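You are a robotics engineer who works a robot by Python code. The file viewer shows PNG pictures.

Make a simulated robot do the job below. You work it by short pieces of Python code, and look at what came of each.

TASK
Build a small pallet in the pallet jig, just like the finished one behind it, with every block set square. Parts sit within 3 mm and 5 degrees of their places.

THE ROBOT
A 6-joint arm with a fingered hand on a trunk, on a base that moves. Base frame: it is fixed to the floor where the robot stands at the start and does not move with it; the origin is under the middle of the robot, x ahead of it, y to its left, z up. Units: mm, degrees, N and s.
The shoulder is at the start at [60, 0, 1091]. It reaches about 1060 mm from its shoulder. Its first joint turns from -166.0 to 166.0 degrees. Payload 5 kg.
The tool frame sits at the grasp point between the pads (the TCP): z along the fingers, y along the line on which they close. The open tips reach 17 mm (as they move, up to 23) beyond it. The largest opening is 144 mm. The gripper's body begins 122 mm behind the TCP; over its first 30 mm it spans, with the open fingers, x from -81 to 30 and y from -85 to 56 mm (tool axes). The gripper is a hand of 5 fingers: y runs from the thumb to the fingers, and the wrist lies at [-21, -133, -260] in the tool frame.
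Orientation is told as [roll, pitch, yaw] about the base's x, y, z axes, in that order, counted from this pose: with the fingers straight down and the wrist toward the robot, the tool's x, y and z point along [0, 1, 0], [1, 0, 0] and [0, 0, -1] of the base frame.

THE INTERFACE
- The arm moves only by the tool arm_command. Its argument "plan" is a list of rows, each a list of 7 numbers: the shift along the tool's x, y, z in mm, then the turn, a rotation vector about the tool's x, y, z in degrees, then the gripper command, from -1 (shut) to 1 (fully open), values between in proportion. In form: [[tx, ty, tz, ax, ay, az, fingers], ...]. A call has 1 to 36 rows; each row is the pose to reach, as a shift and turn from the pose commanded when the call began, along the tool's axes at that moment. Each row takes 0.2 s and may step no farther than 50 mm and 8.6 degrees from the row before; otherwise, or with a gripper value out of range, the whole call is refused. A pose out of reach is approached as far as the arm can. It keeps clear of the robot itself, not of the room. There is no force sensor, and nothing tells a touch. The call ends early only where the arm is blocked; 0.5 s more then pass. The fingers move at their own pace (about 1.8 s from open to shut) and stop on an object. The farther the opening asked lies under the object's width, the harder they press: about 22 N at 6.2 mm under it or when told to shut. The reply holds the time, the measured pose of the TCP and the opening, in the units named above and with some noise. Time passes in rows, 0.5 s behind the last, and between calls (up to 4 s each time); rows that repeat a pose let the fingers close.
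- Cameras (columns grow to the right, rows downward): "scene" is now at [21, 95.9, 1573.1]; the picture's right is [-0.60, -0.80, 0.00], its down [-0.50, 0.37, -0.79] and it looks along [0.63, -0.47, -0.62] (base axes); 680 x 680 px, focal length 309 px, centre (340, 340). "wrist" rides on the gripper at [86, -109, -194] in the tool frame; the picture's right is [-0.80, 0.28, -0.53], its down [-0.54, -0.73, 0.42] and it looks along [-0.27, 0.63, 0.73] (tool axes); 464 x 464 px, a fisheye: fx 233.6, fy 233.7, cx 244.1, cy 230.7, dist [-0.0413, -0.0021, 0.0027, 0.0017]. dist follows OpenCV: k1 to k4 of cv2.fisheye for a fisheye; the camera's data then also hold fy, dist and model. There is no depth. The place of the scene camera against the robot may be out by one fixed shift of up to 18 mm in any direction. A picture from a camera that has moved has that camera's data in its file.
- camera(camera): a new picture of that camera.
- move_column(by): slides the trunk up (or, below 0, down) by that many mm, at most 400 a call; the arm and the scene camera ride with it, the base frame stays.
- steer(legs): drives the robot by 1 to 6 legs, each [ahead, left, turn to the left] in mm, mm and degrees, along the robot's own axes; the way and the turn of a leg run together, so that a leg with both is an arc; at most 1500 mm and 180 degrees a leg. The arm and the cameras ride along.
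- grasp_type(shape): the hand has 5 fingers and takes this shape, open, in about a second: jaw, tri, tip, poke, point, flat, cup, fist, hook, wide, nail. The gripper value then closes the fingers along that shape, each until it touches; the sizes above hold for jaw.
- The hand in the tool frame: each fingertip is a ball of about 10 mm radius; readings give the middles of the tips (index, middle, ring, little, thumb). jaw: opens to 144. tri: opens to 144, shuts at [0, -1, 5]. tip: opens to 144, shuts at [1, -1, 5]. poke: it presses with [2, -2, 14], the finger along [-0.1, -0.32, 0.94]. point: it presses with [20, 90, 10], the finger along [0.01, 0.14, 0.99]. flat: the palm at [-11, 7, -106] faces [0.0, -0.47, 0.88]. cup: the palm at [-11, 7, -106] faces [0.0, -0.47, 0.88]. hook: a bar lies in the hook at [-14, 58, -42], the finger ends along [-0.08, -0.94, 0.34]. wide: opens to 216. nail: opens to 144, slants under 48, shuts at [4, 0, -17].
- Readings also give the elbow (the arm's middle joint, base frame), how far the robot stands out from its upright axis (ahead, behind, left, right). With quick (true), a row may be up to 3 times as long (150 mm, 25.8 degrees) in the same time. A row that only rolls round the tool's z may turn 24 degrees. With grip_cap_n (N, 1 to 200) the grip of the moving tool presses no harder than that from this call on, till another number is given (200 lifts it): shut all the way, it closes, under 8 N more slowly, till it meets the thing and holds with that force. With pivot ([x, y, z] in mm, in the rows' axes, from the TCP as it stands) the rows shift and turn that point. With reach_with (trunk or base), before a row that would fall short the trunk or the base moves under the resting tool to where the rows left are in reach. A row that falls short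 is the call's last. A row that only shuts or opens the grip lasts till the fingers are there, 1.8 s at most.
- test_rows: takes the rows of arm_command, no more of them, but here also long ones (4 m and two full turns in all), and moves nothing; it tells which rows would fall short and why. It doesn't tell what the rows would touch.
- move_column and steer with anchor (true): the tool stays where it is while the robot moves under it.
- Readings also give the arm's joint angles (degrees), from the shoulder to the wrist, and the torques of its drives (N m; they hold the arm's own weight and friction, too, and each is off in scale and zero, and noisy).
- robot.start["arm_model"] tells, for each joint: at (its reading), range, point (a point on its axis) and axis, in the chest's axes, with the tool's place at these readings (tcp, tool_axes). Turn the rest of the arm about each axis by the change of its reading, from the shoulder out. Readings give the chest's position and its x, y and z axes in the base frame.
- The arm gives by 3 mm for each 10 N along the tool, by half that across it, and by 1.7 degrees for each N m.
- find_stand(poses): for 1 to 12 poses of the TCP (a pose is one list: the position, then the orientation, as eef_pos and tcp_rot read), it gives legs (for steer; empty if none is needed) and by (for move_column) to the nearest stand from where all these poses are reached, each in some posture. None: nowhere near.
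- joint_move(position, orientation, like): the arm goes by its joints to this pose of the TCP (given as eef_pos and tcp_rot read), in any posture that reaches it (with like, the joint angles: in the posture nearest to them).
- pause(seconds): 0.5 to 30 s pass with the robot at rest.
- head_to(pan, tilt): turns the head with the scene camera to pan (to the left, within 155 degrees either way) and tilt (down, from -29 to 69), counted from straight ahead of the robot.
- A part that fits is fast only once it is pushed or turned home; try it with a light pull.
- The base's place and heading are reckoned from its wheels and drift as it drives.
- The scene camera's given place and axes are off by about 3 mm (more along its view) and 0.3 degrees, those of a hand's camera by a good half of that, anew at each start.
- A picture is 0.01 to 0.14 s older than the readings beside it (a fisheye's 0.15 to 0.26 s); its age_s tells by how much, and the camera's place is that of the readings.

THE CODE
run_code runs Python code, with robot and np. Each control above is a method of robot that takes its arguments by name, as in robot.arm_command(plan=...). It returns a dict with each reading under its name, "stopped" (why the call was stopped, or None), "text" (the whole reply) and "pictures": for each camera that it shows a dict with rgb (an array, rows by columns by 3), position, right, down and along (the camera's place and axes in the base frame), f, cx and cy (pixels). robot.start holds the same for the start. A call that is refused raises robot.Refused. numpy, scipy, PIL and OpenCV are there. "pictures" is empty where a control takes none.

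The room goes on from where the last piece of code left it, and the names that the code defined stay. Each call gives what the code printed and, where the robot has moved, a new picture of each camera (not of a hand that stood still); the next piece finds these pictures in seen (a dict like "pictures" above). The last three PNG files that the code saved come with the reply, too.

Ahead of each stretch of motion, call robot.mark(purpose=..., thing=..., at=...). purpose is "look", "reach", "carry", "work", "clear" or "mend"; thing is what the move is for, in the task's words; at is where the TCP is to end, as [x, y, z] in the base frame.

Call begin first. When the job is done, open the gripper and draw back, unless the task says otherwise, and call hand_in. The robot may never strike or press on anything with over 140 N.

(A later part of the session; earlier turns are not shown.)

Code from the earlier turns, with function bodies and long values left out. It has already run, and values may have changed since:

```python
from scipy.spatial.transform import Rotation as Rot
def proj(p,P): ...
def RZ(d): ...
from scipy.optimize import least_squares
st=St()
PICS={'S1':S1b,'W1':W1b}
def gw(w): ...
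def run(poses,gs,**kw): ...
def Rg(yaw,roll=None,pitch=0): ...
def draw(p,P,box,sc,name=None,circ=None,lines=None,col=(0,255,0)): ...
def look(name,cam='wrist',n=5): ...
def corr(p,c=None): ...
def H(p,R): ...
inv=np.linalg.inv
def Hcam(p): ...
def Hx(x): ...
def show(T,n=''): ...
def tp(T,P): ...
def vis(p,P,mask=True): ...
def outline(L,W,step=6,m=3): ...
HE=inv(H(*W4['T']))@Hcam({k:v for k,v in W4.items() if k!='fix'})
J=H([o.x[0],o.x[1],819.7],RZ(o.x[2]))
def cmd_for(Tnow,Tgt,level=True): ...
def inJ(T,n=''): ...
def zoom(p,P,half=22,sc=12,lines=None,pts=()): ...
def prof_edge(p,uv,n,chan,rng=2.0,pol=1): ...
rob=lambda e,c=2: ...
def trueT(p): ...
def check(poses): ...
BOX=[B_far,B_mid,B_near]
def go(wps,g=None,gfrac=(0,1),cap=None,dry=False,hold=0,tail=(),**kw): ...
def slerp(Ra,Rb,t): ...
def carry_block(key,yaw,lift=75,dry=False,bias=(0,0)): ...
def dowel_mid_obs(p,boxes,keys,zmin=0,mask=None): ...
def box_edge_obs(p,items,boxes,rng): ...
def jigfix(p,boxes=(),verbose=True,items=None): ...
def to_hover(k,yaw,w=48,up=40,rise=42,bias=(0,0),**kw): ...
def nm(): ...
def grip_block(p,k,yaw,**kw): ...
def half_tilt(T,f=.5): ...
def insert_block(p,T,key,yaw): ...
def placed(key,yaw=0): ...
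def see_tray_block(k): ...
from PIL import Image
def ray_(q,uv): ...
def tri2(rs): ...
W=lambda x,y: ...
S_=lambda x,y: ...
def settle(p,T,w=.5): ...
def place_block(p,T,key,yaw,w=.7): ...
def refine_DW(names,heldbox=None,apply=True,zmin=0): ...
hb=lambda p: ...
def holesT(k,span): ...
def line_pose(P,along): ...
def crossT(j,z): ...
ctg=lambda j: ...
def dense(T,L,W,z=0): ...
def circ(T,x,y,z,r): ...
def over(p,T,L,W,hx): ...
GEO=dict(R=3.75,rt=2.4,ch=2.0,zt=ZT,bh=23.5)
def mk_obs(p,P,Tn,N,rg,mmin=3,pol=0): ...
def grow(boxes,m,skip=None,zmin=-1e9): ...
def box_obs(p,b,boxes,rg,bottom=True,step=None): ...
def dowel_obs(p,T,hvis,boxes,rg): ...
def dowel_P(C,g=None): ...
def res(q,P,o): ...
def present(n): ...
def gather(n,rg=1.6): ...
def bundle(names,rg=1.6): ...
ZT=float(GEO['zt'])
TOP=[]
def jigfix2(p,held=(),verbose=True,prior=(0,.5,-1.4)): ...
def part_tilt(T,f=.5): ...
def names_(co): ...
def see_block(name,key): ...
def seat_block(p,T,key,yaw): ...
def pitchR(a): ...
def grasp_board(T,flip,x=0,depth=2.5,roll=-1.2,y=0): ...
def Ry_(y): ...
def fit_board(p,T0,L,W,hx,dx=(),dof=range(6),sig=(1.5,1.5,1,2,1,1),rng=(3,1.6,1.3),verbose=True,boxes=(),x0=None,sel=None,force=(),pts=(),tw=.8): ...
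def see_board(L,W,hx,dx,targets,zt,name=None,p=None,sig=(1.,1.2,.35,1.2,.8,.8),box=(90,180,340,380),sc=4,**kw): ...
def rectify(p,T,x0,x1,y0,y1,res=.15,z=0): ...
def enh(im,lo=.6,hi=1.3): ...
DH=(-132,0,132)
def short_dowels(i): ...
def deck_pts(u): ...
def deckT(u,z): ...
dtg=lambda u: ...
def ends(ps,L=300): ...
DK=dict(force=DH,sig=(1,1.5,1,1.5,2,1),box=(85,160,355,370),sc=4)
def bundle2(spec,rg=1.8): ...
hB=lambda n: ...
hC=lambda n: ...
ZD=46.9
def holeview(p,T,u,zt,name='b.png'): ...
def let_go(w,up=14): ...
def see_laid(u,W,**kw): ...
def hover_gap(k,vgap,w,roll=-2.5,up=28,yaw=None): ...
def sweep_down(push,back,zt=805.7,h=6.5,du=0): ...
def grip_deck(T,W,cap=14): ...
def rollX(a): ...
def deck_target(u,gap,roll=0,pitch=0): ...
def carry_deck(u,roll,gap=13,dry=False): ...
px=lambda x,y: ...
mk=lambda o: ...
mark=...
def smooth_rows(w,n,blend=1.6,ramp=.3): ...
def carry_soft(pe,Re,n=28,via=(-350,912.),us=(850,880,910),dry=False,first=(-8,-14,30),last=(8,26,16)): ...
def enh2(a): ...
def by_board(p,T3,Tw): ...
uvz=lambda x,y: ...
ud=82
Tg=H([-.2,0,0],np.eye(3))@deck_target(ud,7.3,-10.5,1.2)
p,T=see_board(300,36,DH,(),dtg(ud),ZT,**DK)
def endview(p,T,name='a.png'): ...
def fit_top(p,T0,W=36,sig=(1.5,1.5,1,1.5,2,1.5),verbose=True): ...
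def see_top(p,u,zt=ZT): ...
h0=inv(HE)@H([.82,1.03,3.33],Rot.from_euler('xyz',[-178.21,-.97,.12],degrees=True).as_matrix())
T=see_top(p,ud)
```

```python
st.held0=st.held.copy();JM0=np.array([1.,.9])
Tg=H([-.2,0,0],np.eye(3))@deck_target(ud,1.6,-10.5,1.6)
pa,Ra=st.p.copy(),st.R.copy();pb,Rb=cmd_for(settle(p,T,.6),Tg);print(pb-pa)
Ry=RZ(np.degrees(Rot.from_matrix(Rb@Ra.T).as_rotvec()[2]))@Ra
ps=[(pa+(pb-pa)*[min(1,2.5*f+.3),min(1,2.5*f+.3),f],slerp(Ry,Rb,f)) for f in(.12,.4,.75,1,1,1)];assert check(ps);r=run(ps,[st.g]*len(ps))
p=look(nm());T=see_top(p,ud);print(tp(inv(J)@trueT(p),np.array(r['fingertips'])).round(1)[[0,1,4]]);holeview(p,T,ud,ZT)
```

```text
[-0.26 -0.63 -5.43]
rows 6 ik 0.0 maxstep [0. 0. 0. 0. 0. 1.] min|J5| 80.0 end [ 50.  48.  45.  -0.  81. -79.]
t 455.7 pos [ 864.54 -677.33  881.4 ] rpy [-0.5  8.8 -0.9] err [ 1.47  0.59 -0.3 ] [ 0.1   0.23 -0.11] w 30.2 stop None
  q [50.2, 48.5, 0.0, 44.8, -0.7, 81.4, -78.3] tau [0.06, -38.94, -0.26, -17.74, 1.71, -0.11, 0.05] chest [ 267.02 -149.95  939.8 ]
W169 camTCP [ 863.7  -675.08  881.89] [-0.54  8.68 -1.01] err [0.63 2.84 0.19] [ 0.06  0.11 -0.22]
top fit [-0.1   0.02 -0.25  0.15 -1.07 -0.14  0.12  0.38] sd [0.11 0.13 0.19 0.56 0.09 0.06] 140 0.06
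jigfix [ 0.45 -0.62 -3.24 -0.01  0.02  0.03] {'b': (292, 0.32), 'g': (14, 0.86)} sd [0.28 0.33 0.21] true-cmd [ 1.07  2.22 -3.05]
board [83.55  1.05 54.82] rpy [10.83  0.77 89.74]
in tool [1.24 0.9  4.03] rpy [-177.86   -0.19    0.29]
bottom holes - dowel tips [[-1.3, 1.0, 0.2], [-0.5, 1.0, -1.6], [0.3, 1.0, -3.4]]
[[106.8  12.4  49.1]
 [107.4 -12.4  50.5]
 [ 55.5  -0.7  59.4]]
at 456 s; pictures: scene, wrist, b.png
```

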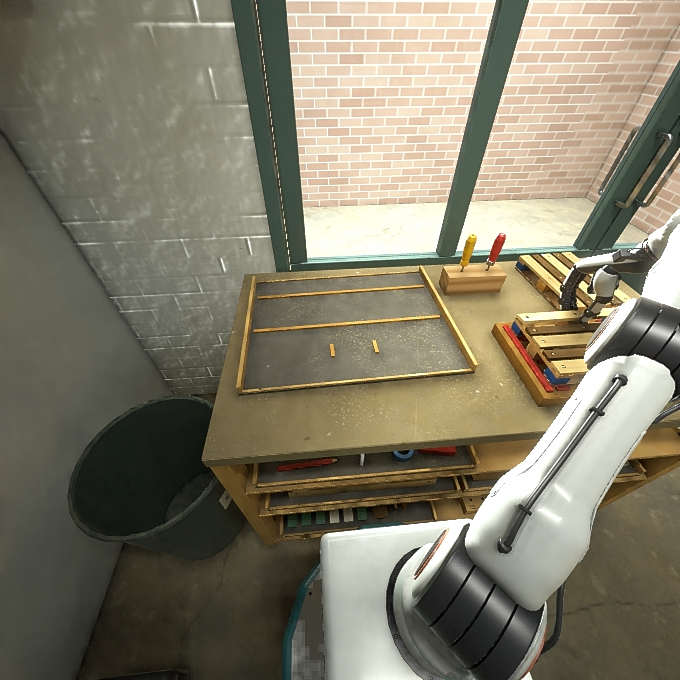

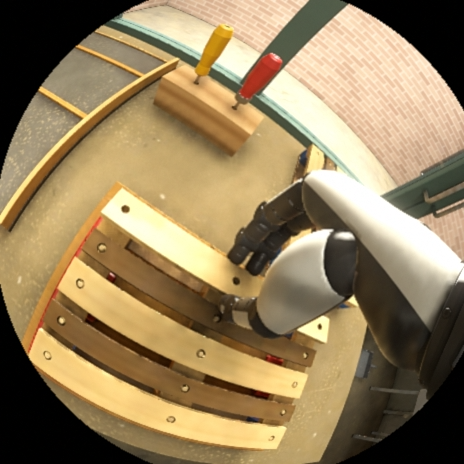

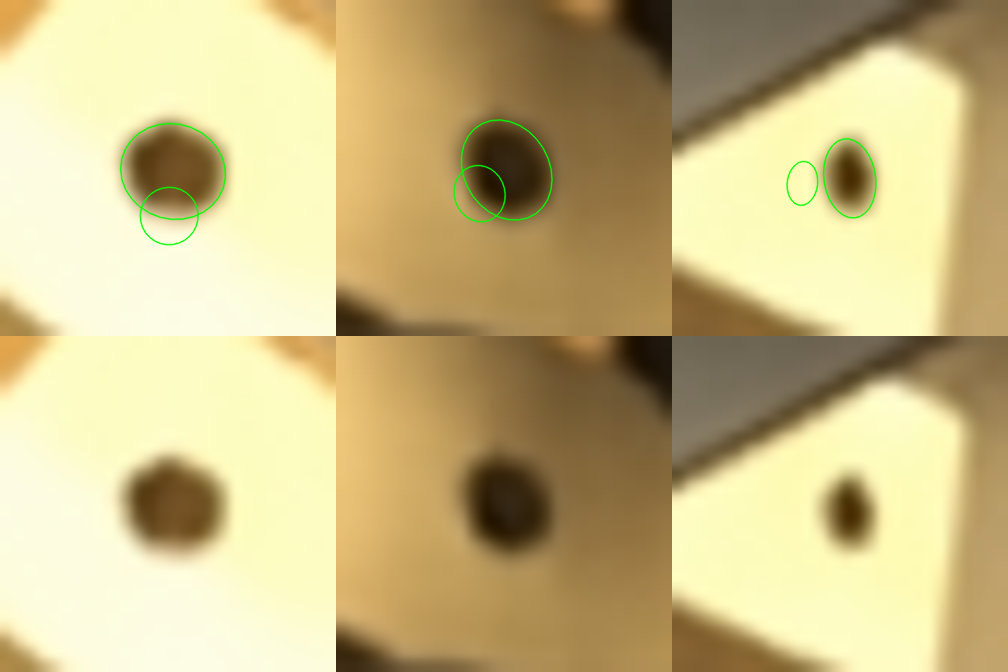

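```python
pa,Ra=st.p+[.15,-.6,0],st.R.copy();mark('clear',st.thing,pa+[0,0,18])
r=run([(pa,Ra),(pa,Ra),(pa,Ra),(pa+[0,0,1],Ra),(pa+[0,0,8],Ra),(pa+[0,0,18],Ra),(pa+[0,0,18],Ra),(pa+[0,0,18],Ra)],[st.g,st.g,gw(37),gw(37),gw(42),gw(42),gw(42),gw(42)])
p,T=see_laid(ud,36)
```

```text
t 458.1 pos [ 865.32 -678.87  899.8 ] rpy [-0.5  8.8 -0.9] err [ 2.1  -0.35  0.1 ] [ 0.1   0.23 -0.11] w 41.2 stop None
  q [50.2, 49.2, 0.0, 41.1, -2.4, 84.8, -78.4] tau [0.45, -38.37, -0.26, -17.71, 1.55, -0.14, 0.11] chest [ 267.02 -149.95  939.8 ]
W170 camTCP [ 865.48 -677.79  899.72] [-0.46  8.58 -1.06] err [2.27 0.73 0.02] [ 0.13  0.   -0.28]
jigfix [-0.06  0.54 -2.73  0.04  0.02  0.03] {'b': (295, 0.26), 'd': (17, 0.47), 'g': (12, 0.63)} sd [0.3  0.33 0.19] true-cmd [ 2.18  1.42 -2.77]
board fit [ 0.82  0.02 -0.53  0.34  0.81 -0.43 -0.33  0.  ] sd [0.41 0.25 0.71 0.9  0.38 0.13] {'s': (84, 0.07)}
laid [82.57  0.79 46.37] rpy [ 0.34  0.81 89.65]
heights over the seat [ 1.3 -0.5 -2.4]
at 458 s; pictures: scene, wrist, b.png, a.png
```

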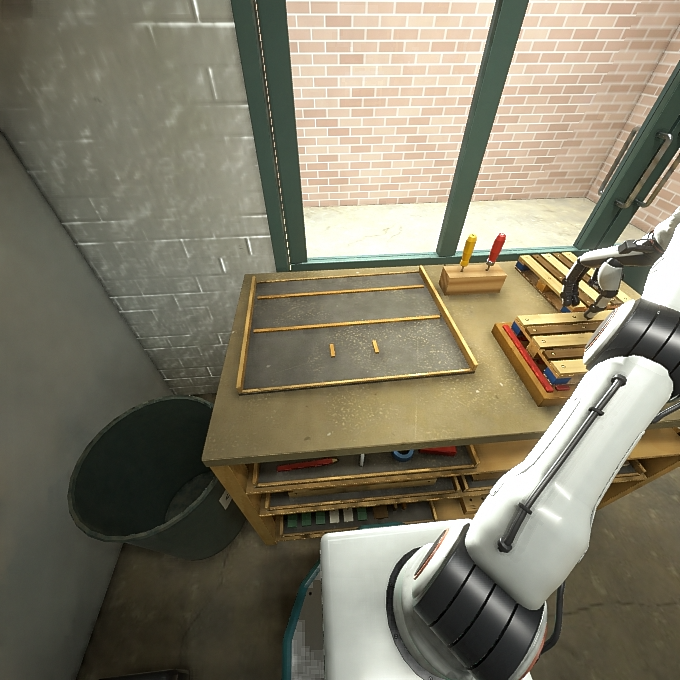

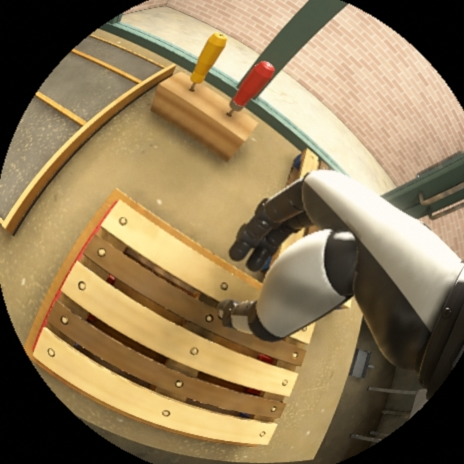

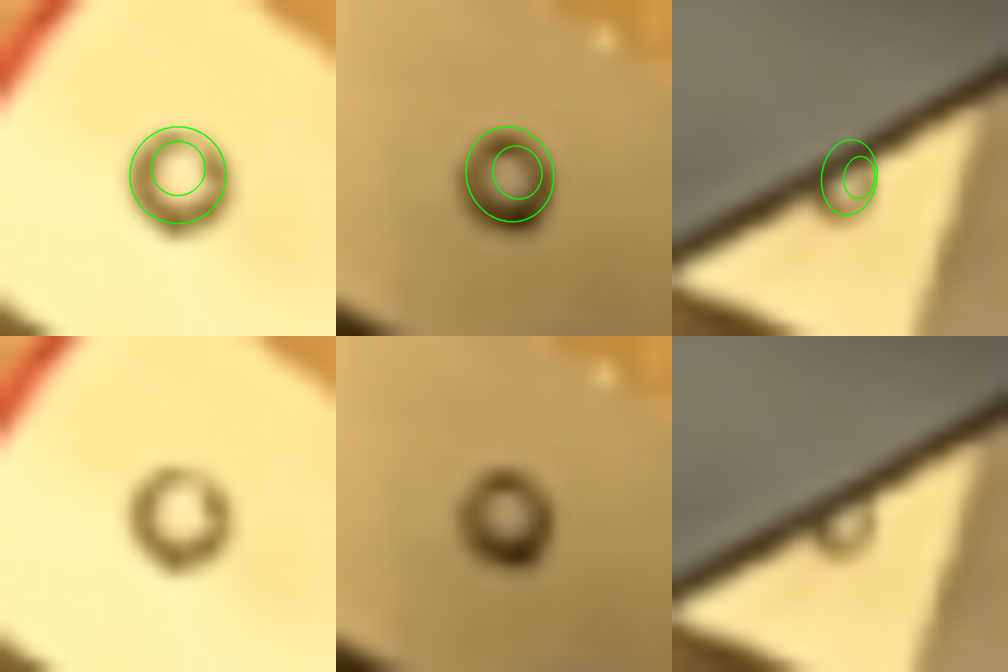

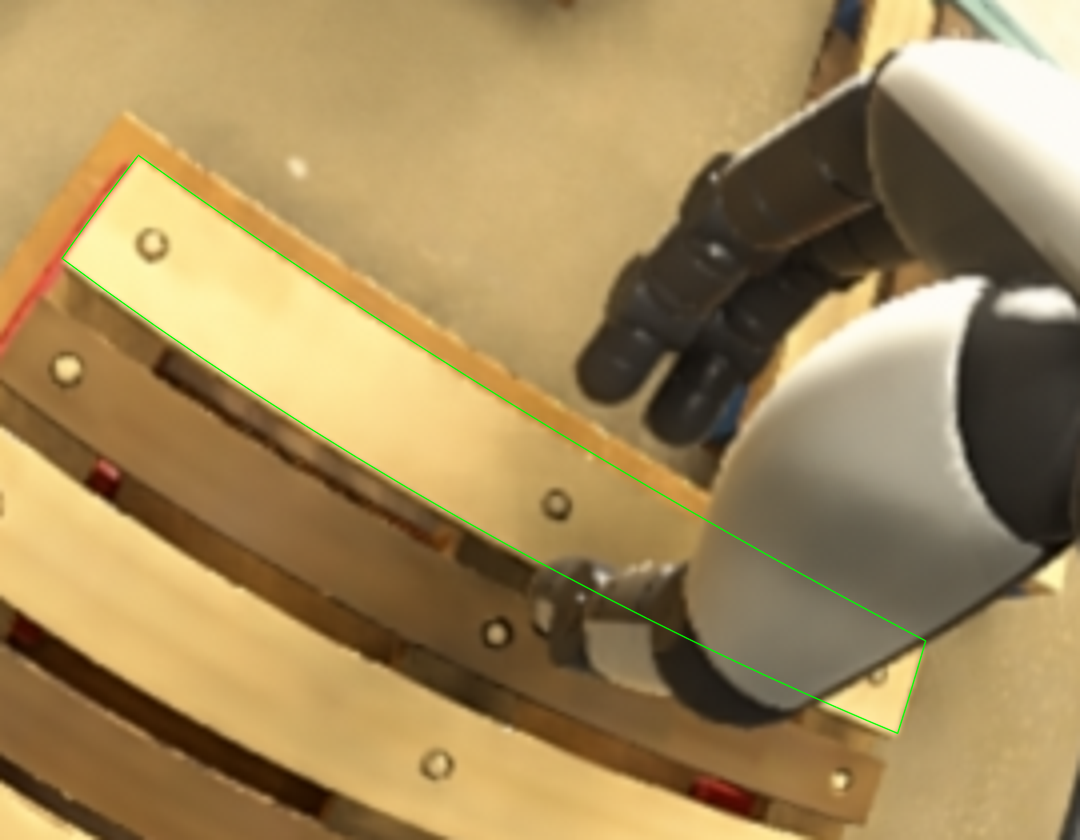

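```python
TOP.append((deckT(82,ZD),300,36,8)); print(len(TOP),len(BOX))
for b in BOX: inJ(b[0],str(b[1:]))
Pv=tp(J,[[u,v,z] for u,v in[(-100,-150),(-100,-75),(-100,0),(-100,75),(-100,150),(-50,150),(0,150),(50,150),(100,150)] for z in(8,40)]+[[u,v,47] for u in(0,100) for v in(-150,0)])
def simview(pos,R):
    C=H(pos,R)@HE;q_={k:v for k,v in p.items() if k!='fix'};c0=Hcam(q_);D=C@inv(c0);return tp(inv(D),Pv),q_,C[:3,3]
out=[]
for uu in(600,650,700):
  for vv in(-600,-550,-500,-450):
    for zz in(930,970):
      for yw in(0,-15,-30,-45):
        for ro in(0,-15):
          pos=np.array([uu,vv,zz],float);R=Rg(yw,ro);P_,q_,c=simview(pos,R);uv=proj(corr(q_),P_);rr=np.hypot(*(uv-[244,231]).T).max()
          k=vis(q_,P_).mean();out.append((round(k,2),round(rr),uu,vv,zz,yw,ro,tp(inv(J),c).round().tolist()))
good=[o for o in out if o[0]>=.86 and o[1]<215 and o[7][1]>200 and o[7][0]<-150]
for o in sorted(good,key=lambda o:(-o[0],np.linalg.norm(o[7])))[:12]:print(o)
```

```text
8 12
(300, 36, 8) [82.6  -0.04  6.6 ] rpy [  0.     0.   -89.92]
(300, 36, 8) [0.55 0.33 6.6 ] rpy [  0.     0.   -90.04]
(300, 36, 8) [-81.35   0.16   6.6 ] rpy [  0.     0.   -90.21]
(36, 36, 23.5) [  82.63 -131.45   30.65] rpy [  0.     0.   -91.42]
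(36, 36, 23.5) [ 81.93 132.31  30.65] rpy [ 0.    0.   -0.53]
(36, 36, 23.5) [-81.79 131.78  30.65] rpy [ 0.    0.   -1.16]
(36, 36, 23.5) [81.84 -0.42 30.65] rpy [0.   0.   0.42]
(36, 36, 23.5) [ -82.48 -131.92   30.65] rpy [ 0.    0.   -0.75]
(36, 36, 23.5) [  -0.67 -132.4    30.65] rpy [0.   0.   0.41]
(36, 36, 23.5) [-0.6   0.4  30.65] rpy [ 0.  0. -1.]
(36, 36, 23.5) [  0.   131.6   30.65] rpy [0. 0. 0.]
(36, 36, 23.5) [-81.86   0.26  30.6 ] rpy [0. 0. 0.]
(np.float64(0.86), 171, 700, -550, 930, 0, -15, [-237.0, 205.0, 270.0])
(np.float64(0.86), 167, 700, -550, 970, 0, -15, [-237.0, 205.0, 310.0])
(np.float64(0.86), 155, 600, -600, 970, -45, -15, [-233.0, 238.0, 310.0])
at 458 s; pictures: none, as the robot has not moved
```

```python
out=[]
for uu in(600,640,680,720):
  for vv in(-600,-560,-520,-480):
    for zz in(920,950):
      for yw in(0,-15,-30,-45,-60):
        for ro in(-10,-25):
          pos=np.array([uu,vv,zz],float);R=Rg(yw,ro);P_,q_,c=simview(pos,R);uv=proj(corr(q_),P_);rr=np.hypot(*(uv-[244,231]).T).max();cj=tp(inv(J),c)
          v_=vis(q_,P_);out.append((int(v_[:18].sum()),int(v_[18:].sum()),round(rr),uu,vv,zz,yw,ro,cj.round().tolist()))
good=[o for o in out if o[2]<215 and o[8][1]>260 and o[8][0]<-170]
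for o in sorted(good,key=lambda o:(-o[0]-o[1],np.linalg.norm(o[8])))[:12]:print(o)
```

```text
(16, 4, 193, 600, -600, 920, -60, -25, [-201.0, 268.0, 231.0])
(16, 4, 192, 600, -600, 950, -60, -25, [-201.0, 268.0, 261.0])
(15, 4, 173, 600, -560, 950, -60, -25, [-201.0, 308.0, 261.0])
(18, 0, 160, 720, -520, 920, -15, -25, [-215.0, 279.0, 231.0])
(14, 4, 172, 600, -560, 920, -60, -10, [-181.0, 273.0, 273.0])
(14, 4, 173, 600, -560, 920, -60, -25, [-201.0, 308.0, 231.0])
(18, 0, 158, 720, -520, 950, -15, -25, [-215.0, 279.0, 261.0])
(18, 0, 151, 720, -520, 950, -15, -10, [-177.0, 269.0, 303.0])
(14, 4, 168, 600, -560, 950, -60, -10, [-181.0, 273.0, 303.0])
(14, 4, 155, 600, -520, 920, -60, -10, [-182.0, 313.0, 273.0])
(14, 4, 155, 600, -520, 920, -60, -25, [-202.0, 348.0, 231.0])
(17, 1, 163, 720, -480, 950, -15, -25, [-216.0, 319.0, 261.0])
at 458 s; pictures: none, as the robot has not moved
```

```python
pe=np.array([715,-515,950.]);Re=Rg(-15,-20);mark('clear','pallet',pe)
r=go([(st.p+[-8,8,35],st.R),(pe,Re)],blend=1.2,hold=3)
p=look(nm(),n=8);jigfix2(p,[])
L=[]
for b in BOX[3:]:
    L+=[dense(b[0],36,36),dense(b[0]@H([0,0,-23.5],np.eye(3)),36,36)]
uv=proj(corr(p),Pv);print(uv.min(0),uv.max(0))
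draw(p,[],(70,150,350,400),4,'a.png');draw(p,[],(70,150,350,400),4,'b.png',lines=L)
```

```text
rows 13 ik 0.0 maxstep [ 2.  9. 13. 11.  7.  8.] min|J5| 48.0 end [  61.   -8.  124.   57.   48. -106.]
t 461.5 pos [ 716.55 -514.62  950.3 ] rpy [  0.1 -19.9 -15.3] err [1.55 0.38 0.3 ] [ 0.12  0.07 -0.27] w 41.2 stop None
  q [61.0, -8.0, 0.0, 124.3, 56.7, 47.3, -105.4] tau [0.04, -16.33, -0.21, -17.31, 2.17, 0.78, 0.14] chest [ 267.74 -148.17  940.5 ]
W171 camTCP [ 717.79 -511.6   949.93] [  0.14 -20.08 -15.18] err [ 2.79  3.4  -0.07] [ 0.11 -0.11 -0.14]
jigfix [-0.44 -0.63 -2.26  0.09 -0.01 -0.08] {'b': (211, 0.37), 'g': (51, 0.17)} sd [0.43 0.31 0.51] true-cmd [ 2.18  2.79 -2.51]
[194.24 232.42] [339.1  360.42]
at 462 s; pictures: scene, wrist, a.png, b.png
```

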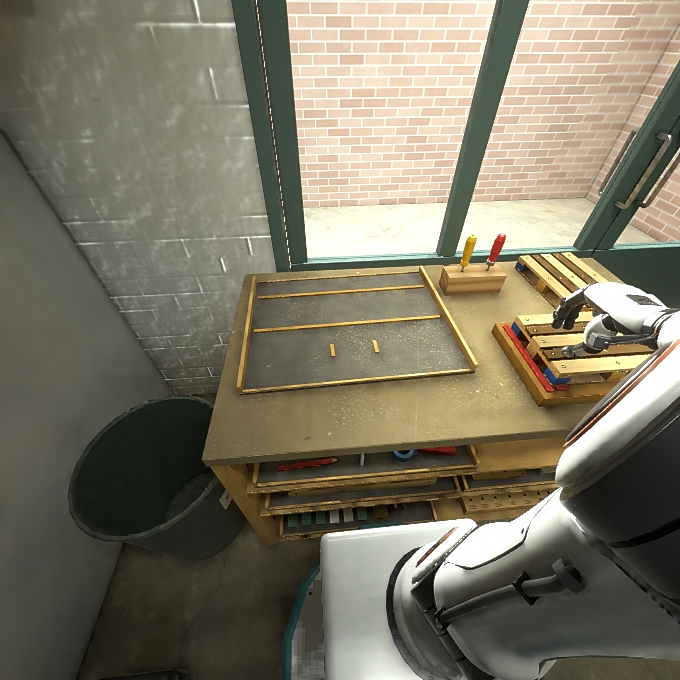

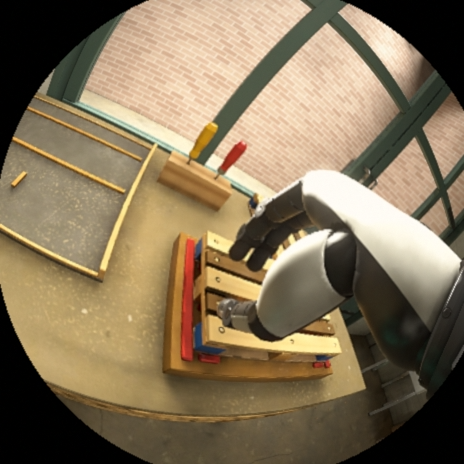

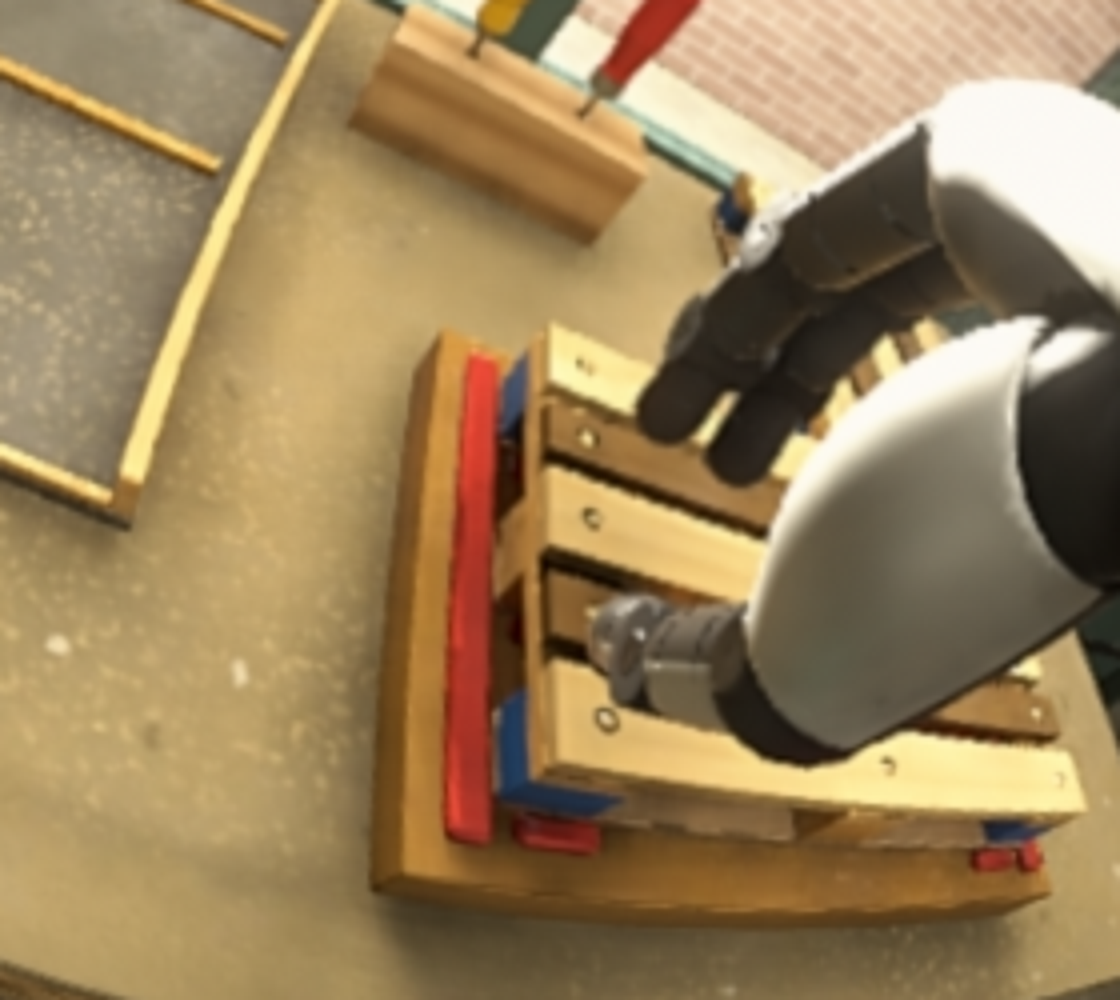

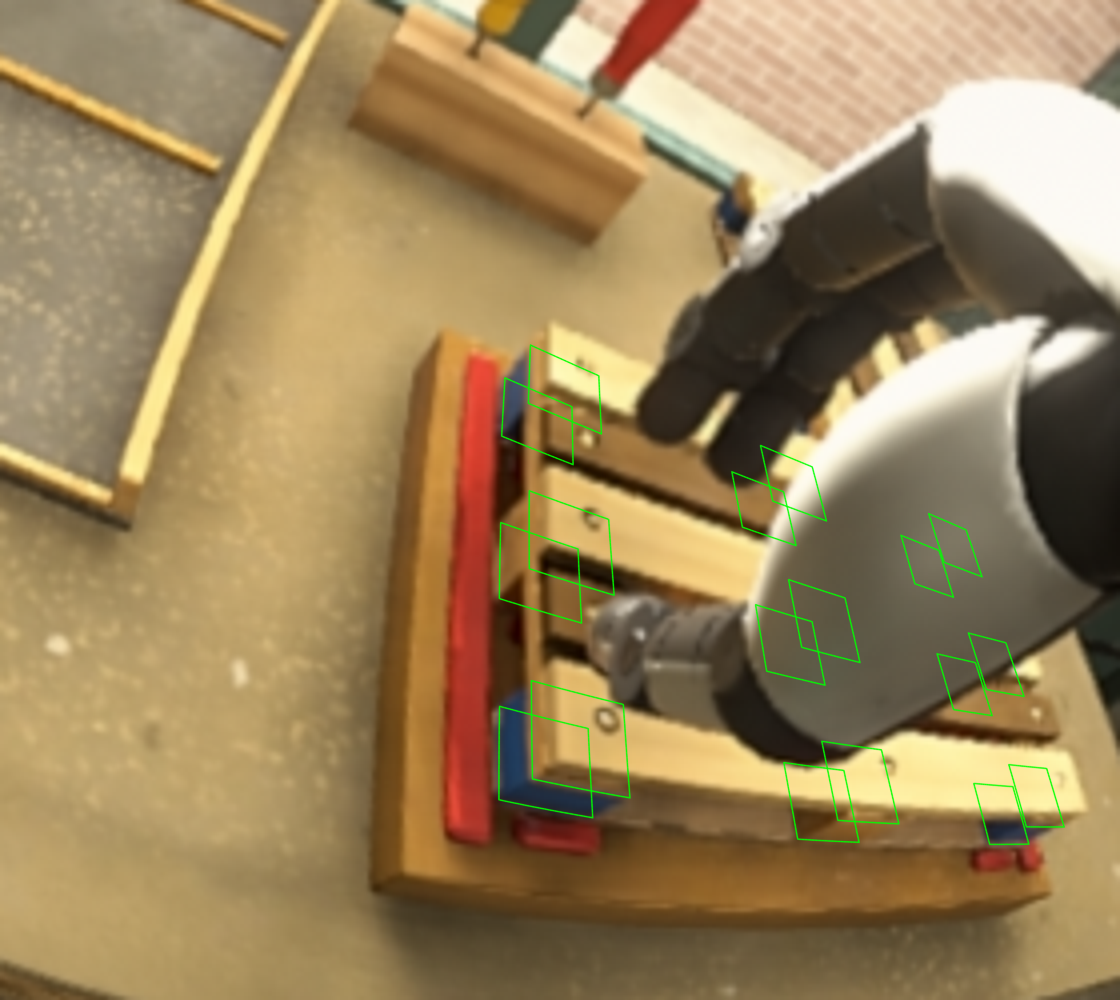

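```python
def joint_fit(b,keys,dof,sig,bottom=True):
    T0,L,W,th=b;x=np.zeros(len(dof))
    def Tx(x): y=np.zeros(6);y[list(dof)]=x;return T0@Hx(y)
    for rg in(2.5,1.6,1.4):
        O=[]
        for k,bx in keys:
            pp=PICS[k];o=box_obs(pp,(Tx(x),L,W,th),[a for a in bx if a is not b],rg,bottom=bottom,step=5)
            if o and len(o['P']):O.append((corr(pp),o))
        if not O:return None
        f=lambda x:np.r_[np.concatenate([rob((res(q_,tp(Tx(x),o['P']),o)-np.where(o['fr'],GEO['dil_fr'],GEO['dil_b']))/np.where(o['fr'],.8,.45)) for q_,o in O]),x/sig]
        s_=least_squares(f,x);x=s_.x
    return Tx(x),np.sqrt(np.diag(inv(s_.jac.T@s_.jac))),sum(len(o['P']) for _,o in O)
ALL=BOX+TOP
for b in TOP[3:]:
    ks=[('W170',ALL),('W171',ALL)]+([('W160',ALL[:-1])] if b is not TOP[-1] else [])
    T_,sd,n_=joint_fit(b,ks,range(6),np.array([2,2,3,2,2,1.]));inJ(T_,'deck');print('   over seat',(tp(inv(J)@T_,[[x,0,0] for x in DH])[:,2]-ZD).round(1),sd.round(2),n_)
for b in BOX[3:]:
    ks=[('W171',ALL),('W160',ALL[:-1]),('W151',ALL[:-2]),('W146',ALL[:-2]),('W137',ALL[:-3]),('W129',ALL[:-3])]
    o=joint_fit(b,ks,(0,1,5),np.array([.6,.6,8.]))
    if o: inJ(o[0],'block');print('   sd',o[1].round(2),o[2])
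```

```text
deck [41.33  2.3  47.37] rpy [-1.36  0.43 89.97]
   over seat [ 1.5  0.5 -0.5] [0.24 0.1  0.17 0.7  0.11 0.06] 200
deck [ 0.32  0.42 46.98] rpy [-5.4   0.12 89.92]
   over seat [ 0.4  0.1 -0.2] [0.15 0.08 0.16 0.6  0.09 0.04] 227
deck [-41.64   1.27  46.48] rpy [-8.73 -0.1  89.99]
   over seat [-0.7 -0.4 -0.2] [0.21 0.13 0.14 1.19 0.08 0.05] 242
deck [-81.09  -0.24  47.53] rpy [-2.47  0.02 89.87]
   over seat [0.7 0.6 0.6] [0.13 0.1  0.09 0.57 0.06 0.04] 303
deck [81.93  0.14 46.34] rpy [-1.86  0.36 89.73]
   over seat [ 0.3 -0.6 -1.4] [0.2  0.19 0.27 1.11 0.16 0.1 ] 110
block [ 81.75 133.23  30.65] rpy [0.   0.   0.11]
   sd [0.57 0.47 3.34] 9
block [-82.83 131.15  30.65] rpy [ 0.    0.   -2.25]
   sd [0.15 0.15 0.64] 93
block [ -83.31 -130.83   30.65] rpy [0.  0.  1.2]
   sd [0.19 0.27 0.98] 76
block [  -0.94 -132.39   30.65] rpy [0.   0.   1.95]
   sd [0.54 0.6  4.52] 4
block [-0.77  1.35 30.65] rpy [0.   0.   0.66]
   sd [0.54 0.43 2.43] 10
block [ -0.07 131.79  30.65] rpy [0.   0.   1.43]
   sd [0.54 0.34 1.92] 16
block [-83.44   0.6   30.6 ] rpy [ 0.    0.   -0.53]
   sd [0.16 0.16 0.71] 86
at 462 s; pictures: none, as the robot has not moved
```

```python
draw(PICS['W170'],[],(20,180,330,455),4,'a.png',lines=[dense(b[0],300,b[2]) for b in TOP[3:]])
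draw(PICS['W160'],[],(85,150,335,360),5,'b.png',lines=[dense(b[0],300,b[2]) for b in TOP[3:-1]])
```

```text
at 462 s; pictures: a.png, b.png
```

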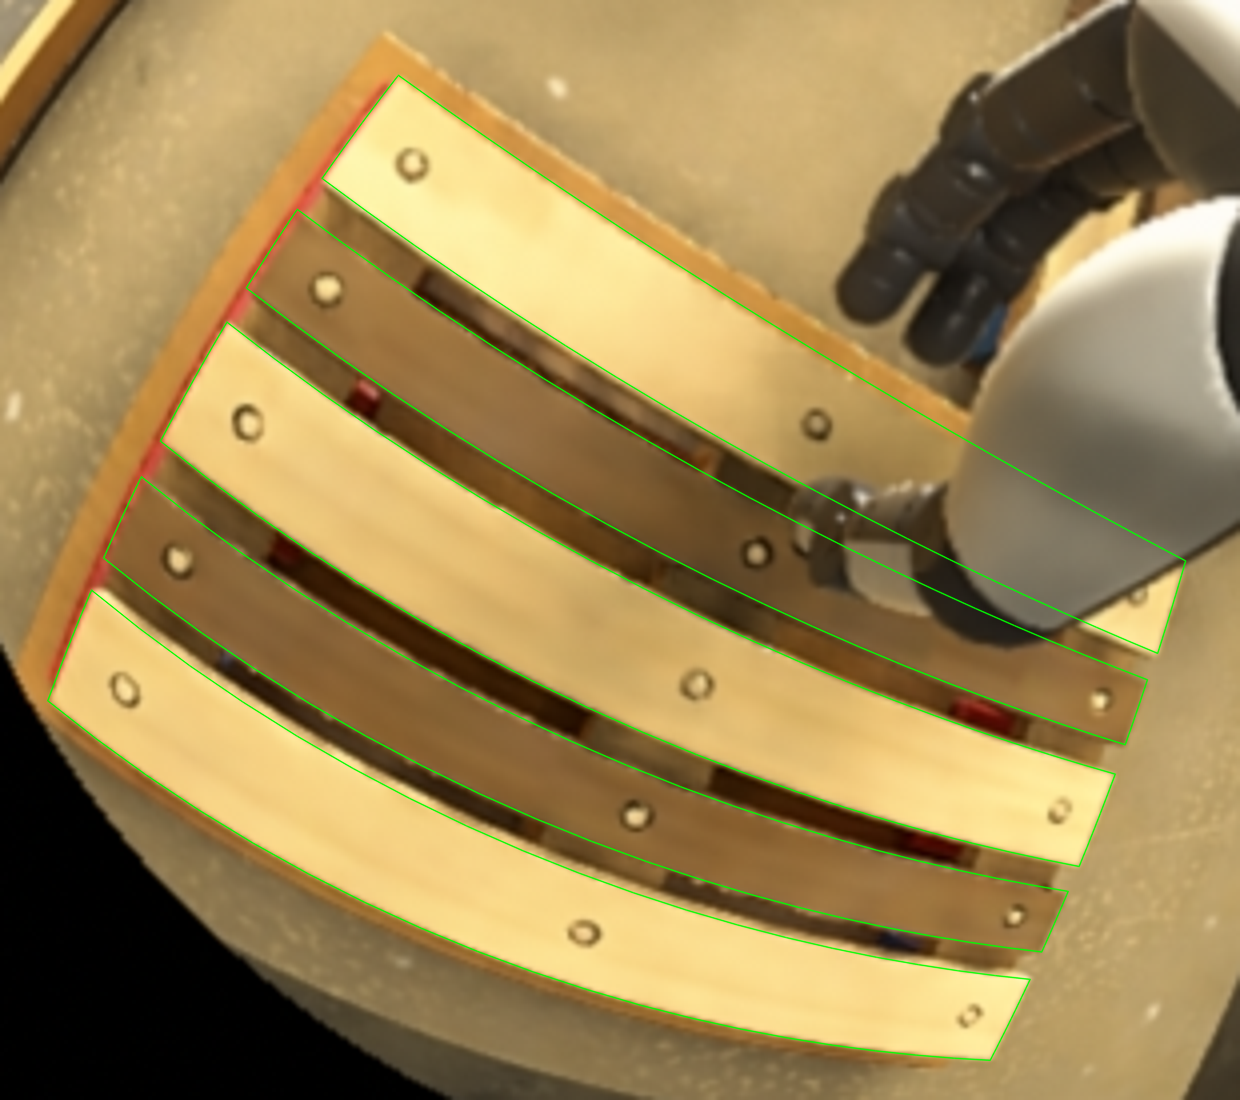

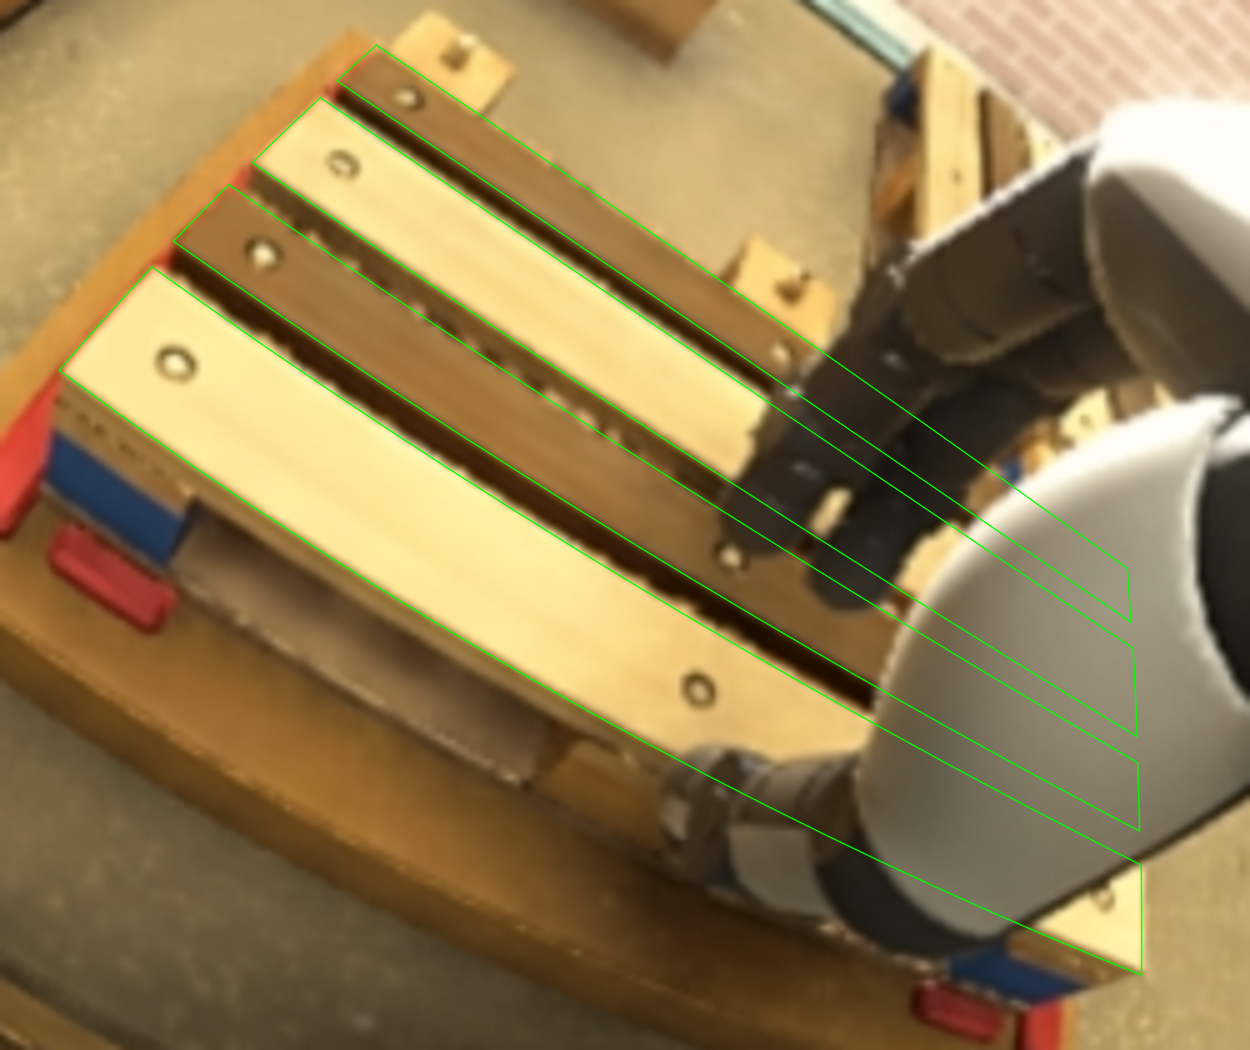

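```python
pe=np.array([800,-340,990.]);Re=Rg(-8,-8);mark('clear','pallet',pe)
r=go([(pe,Re)],vmax=30,g=1.,gfrac=(0,.5),hold=1)
s=look('S_end','scene');draw(s,[],(420,220,680,430),4,'a.png')
```

```text
rows 10 ik 0.0 maxstep [4. 2. 1. 6. 2. 8.] min|J5| 42.0 end [ 31. -14. 119.  18.  43. -52.]
t 463.7 pos [ 803.32 -337.55  992.4 ] rpy [ 0.1 -7.9 -8.4] err [3.32 2.45 2.4 ] [ 0.11  0.08 -0.39] w 141.9 stop None
  q [30.6, -14.0, 0.0, 118.0, 16.3, 42.8, -50.3] tau [0.72, -15.56, -0.29, -18.5, 1.16, -1.5, 0.15] chest [ 267.84 -147.82  940.5 ]
at 464 s; pictures: scene, wrist, a.png
```

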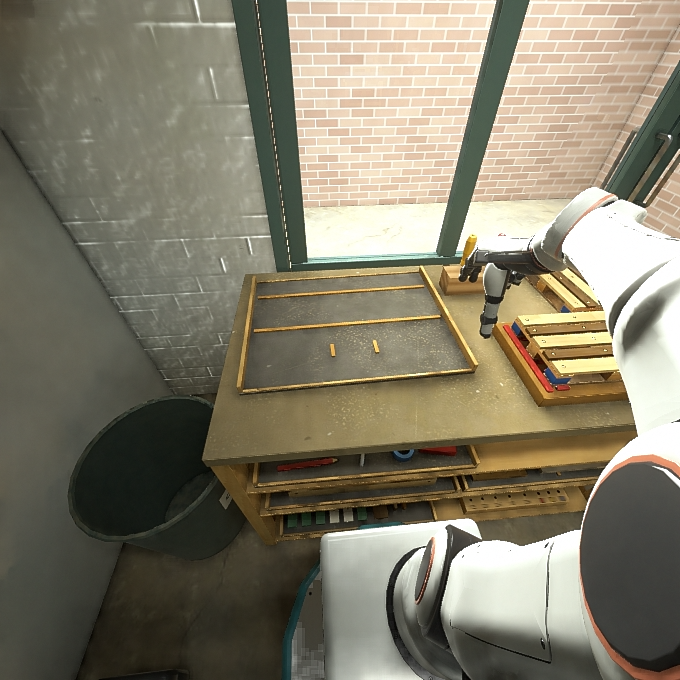

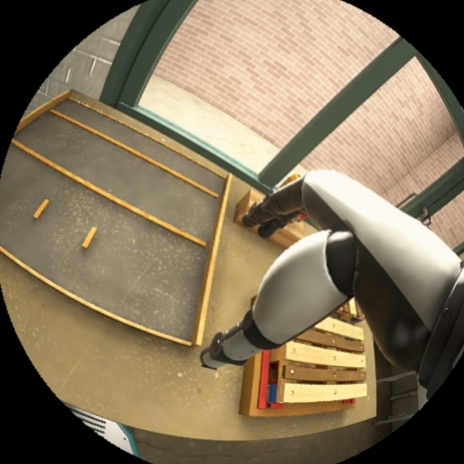

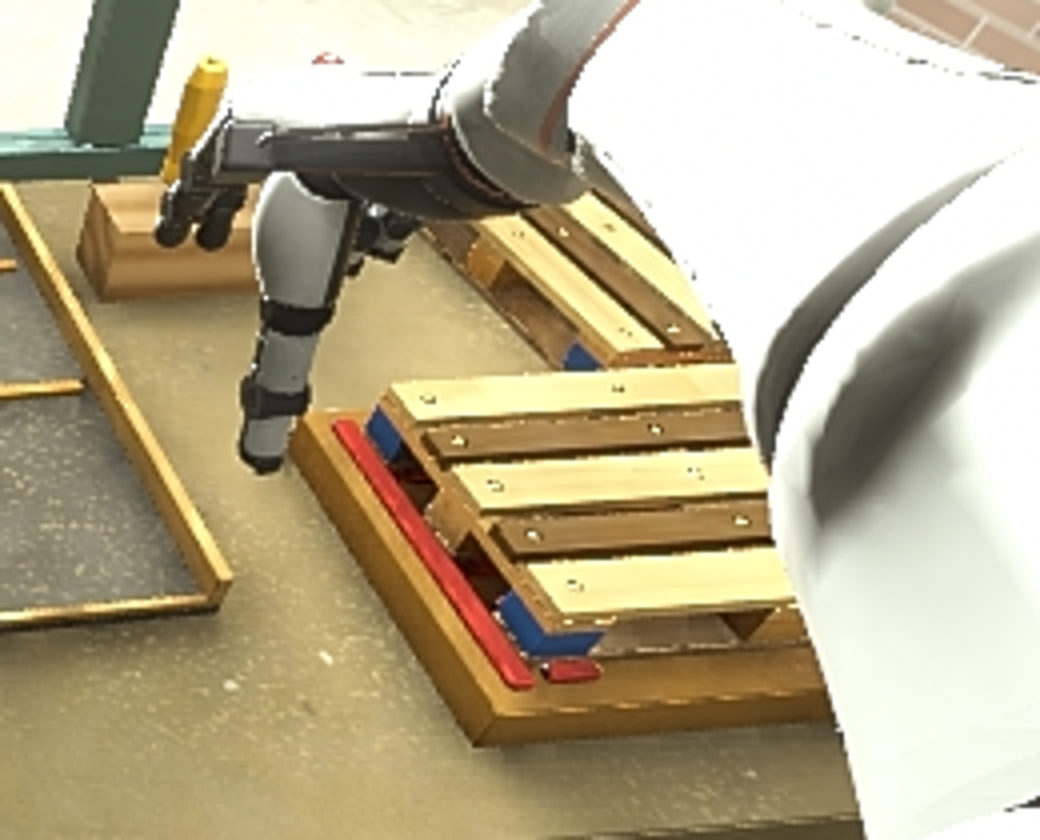

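Request:
hand_in()

```text
Handed in.
```

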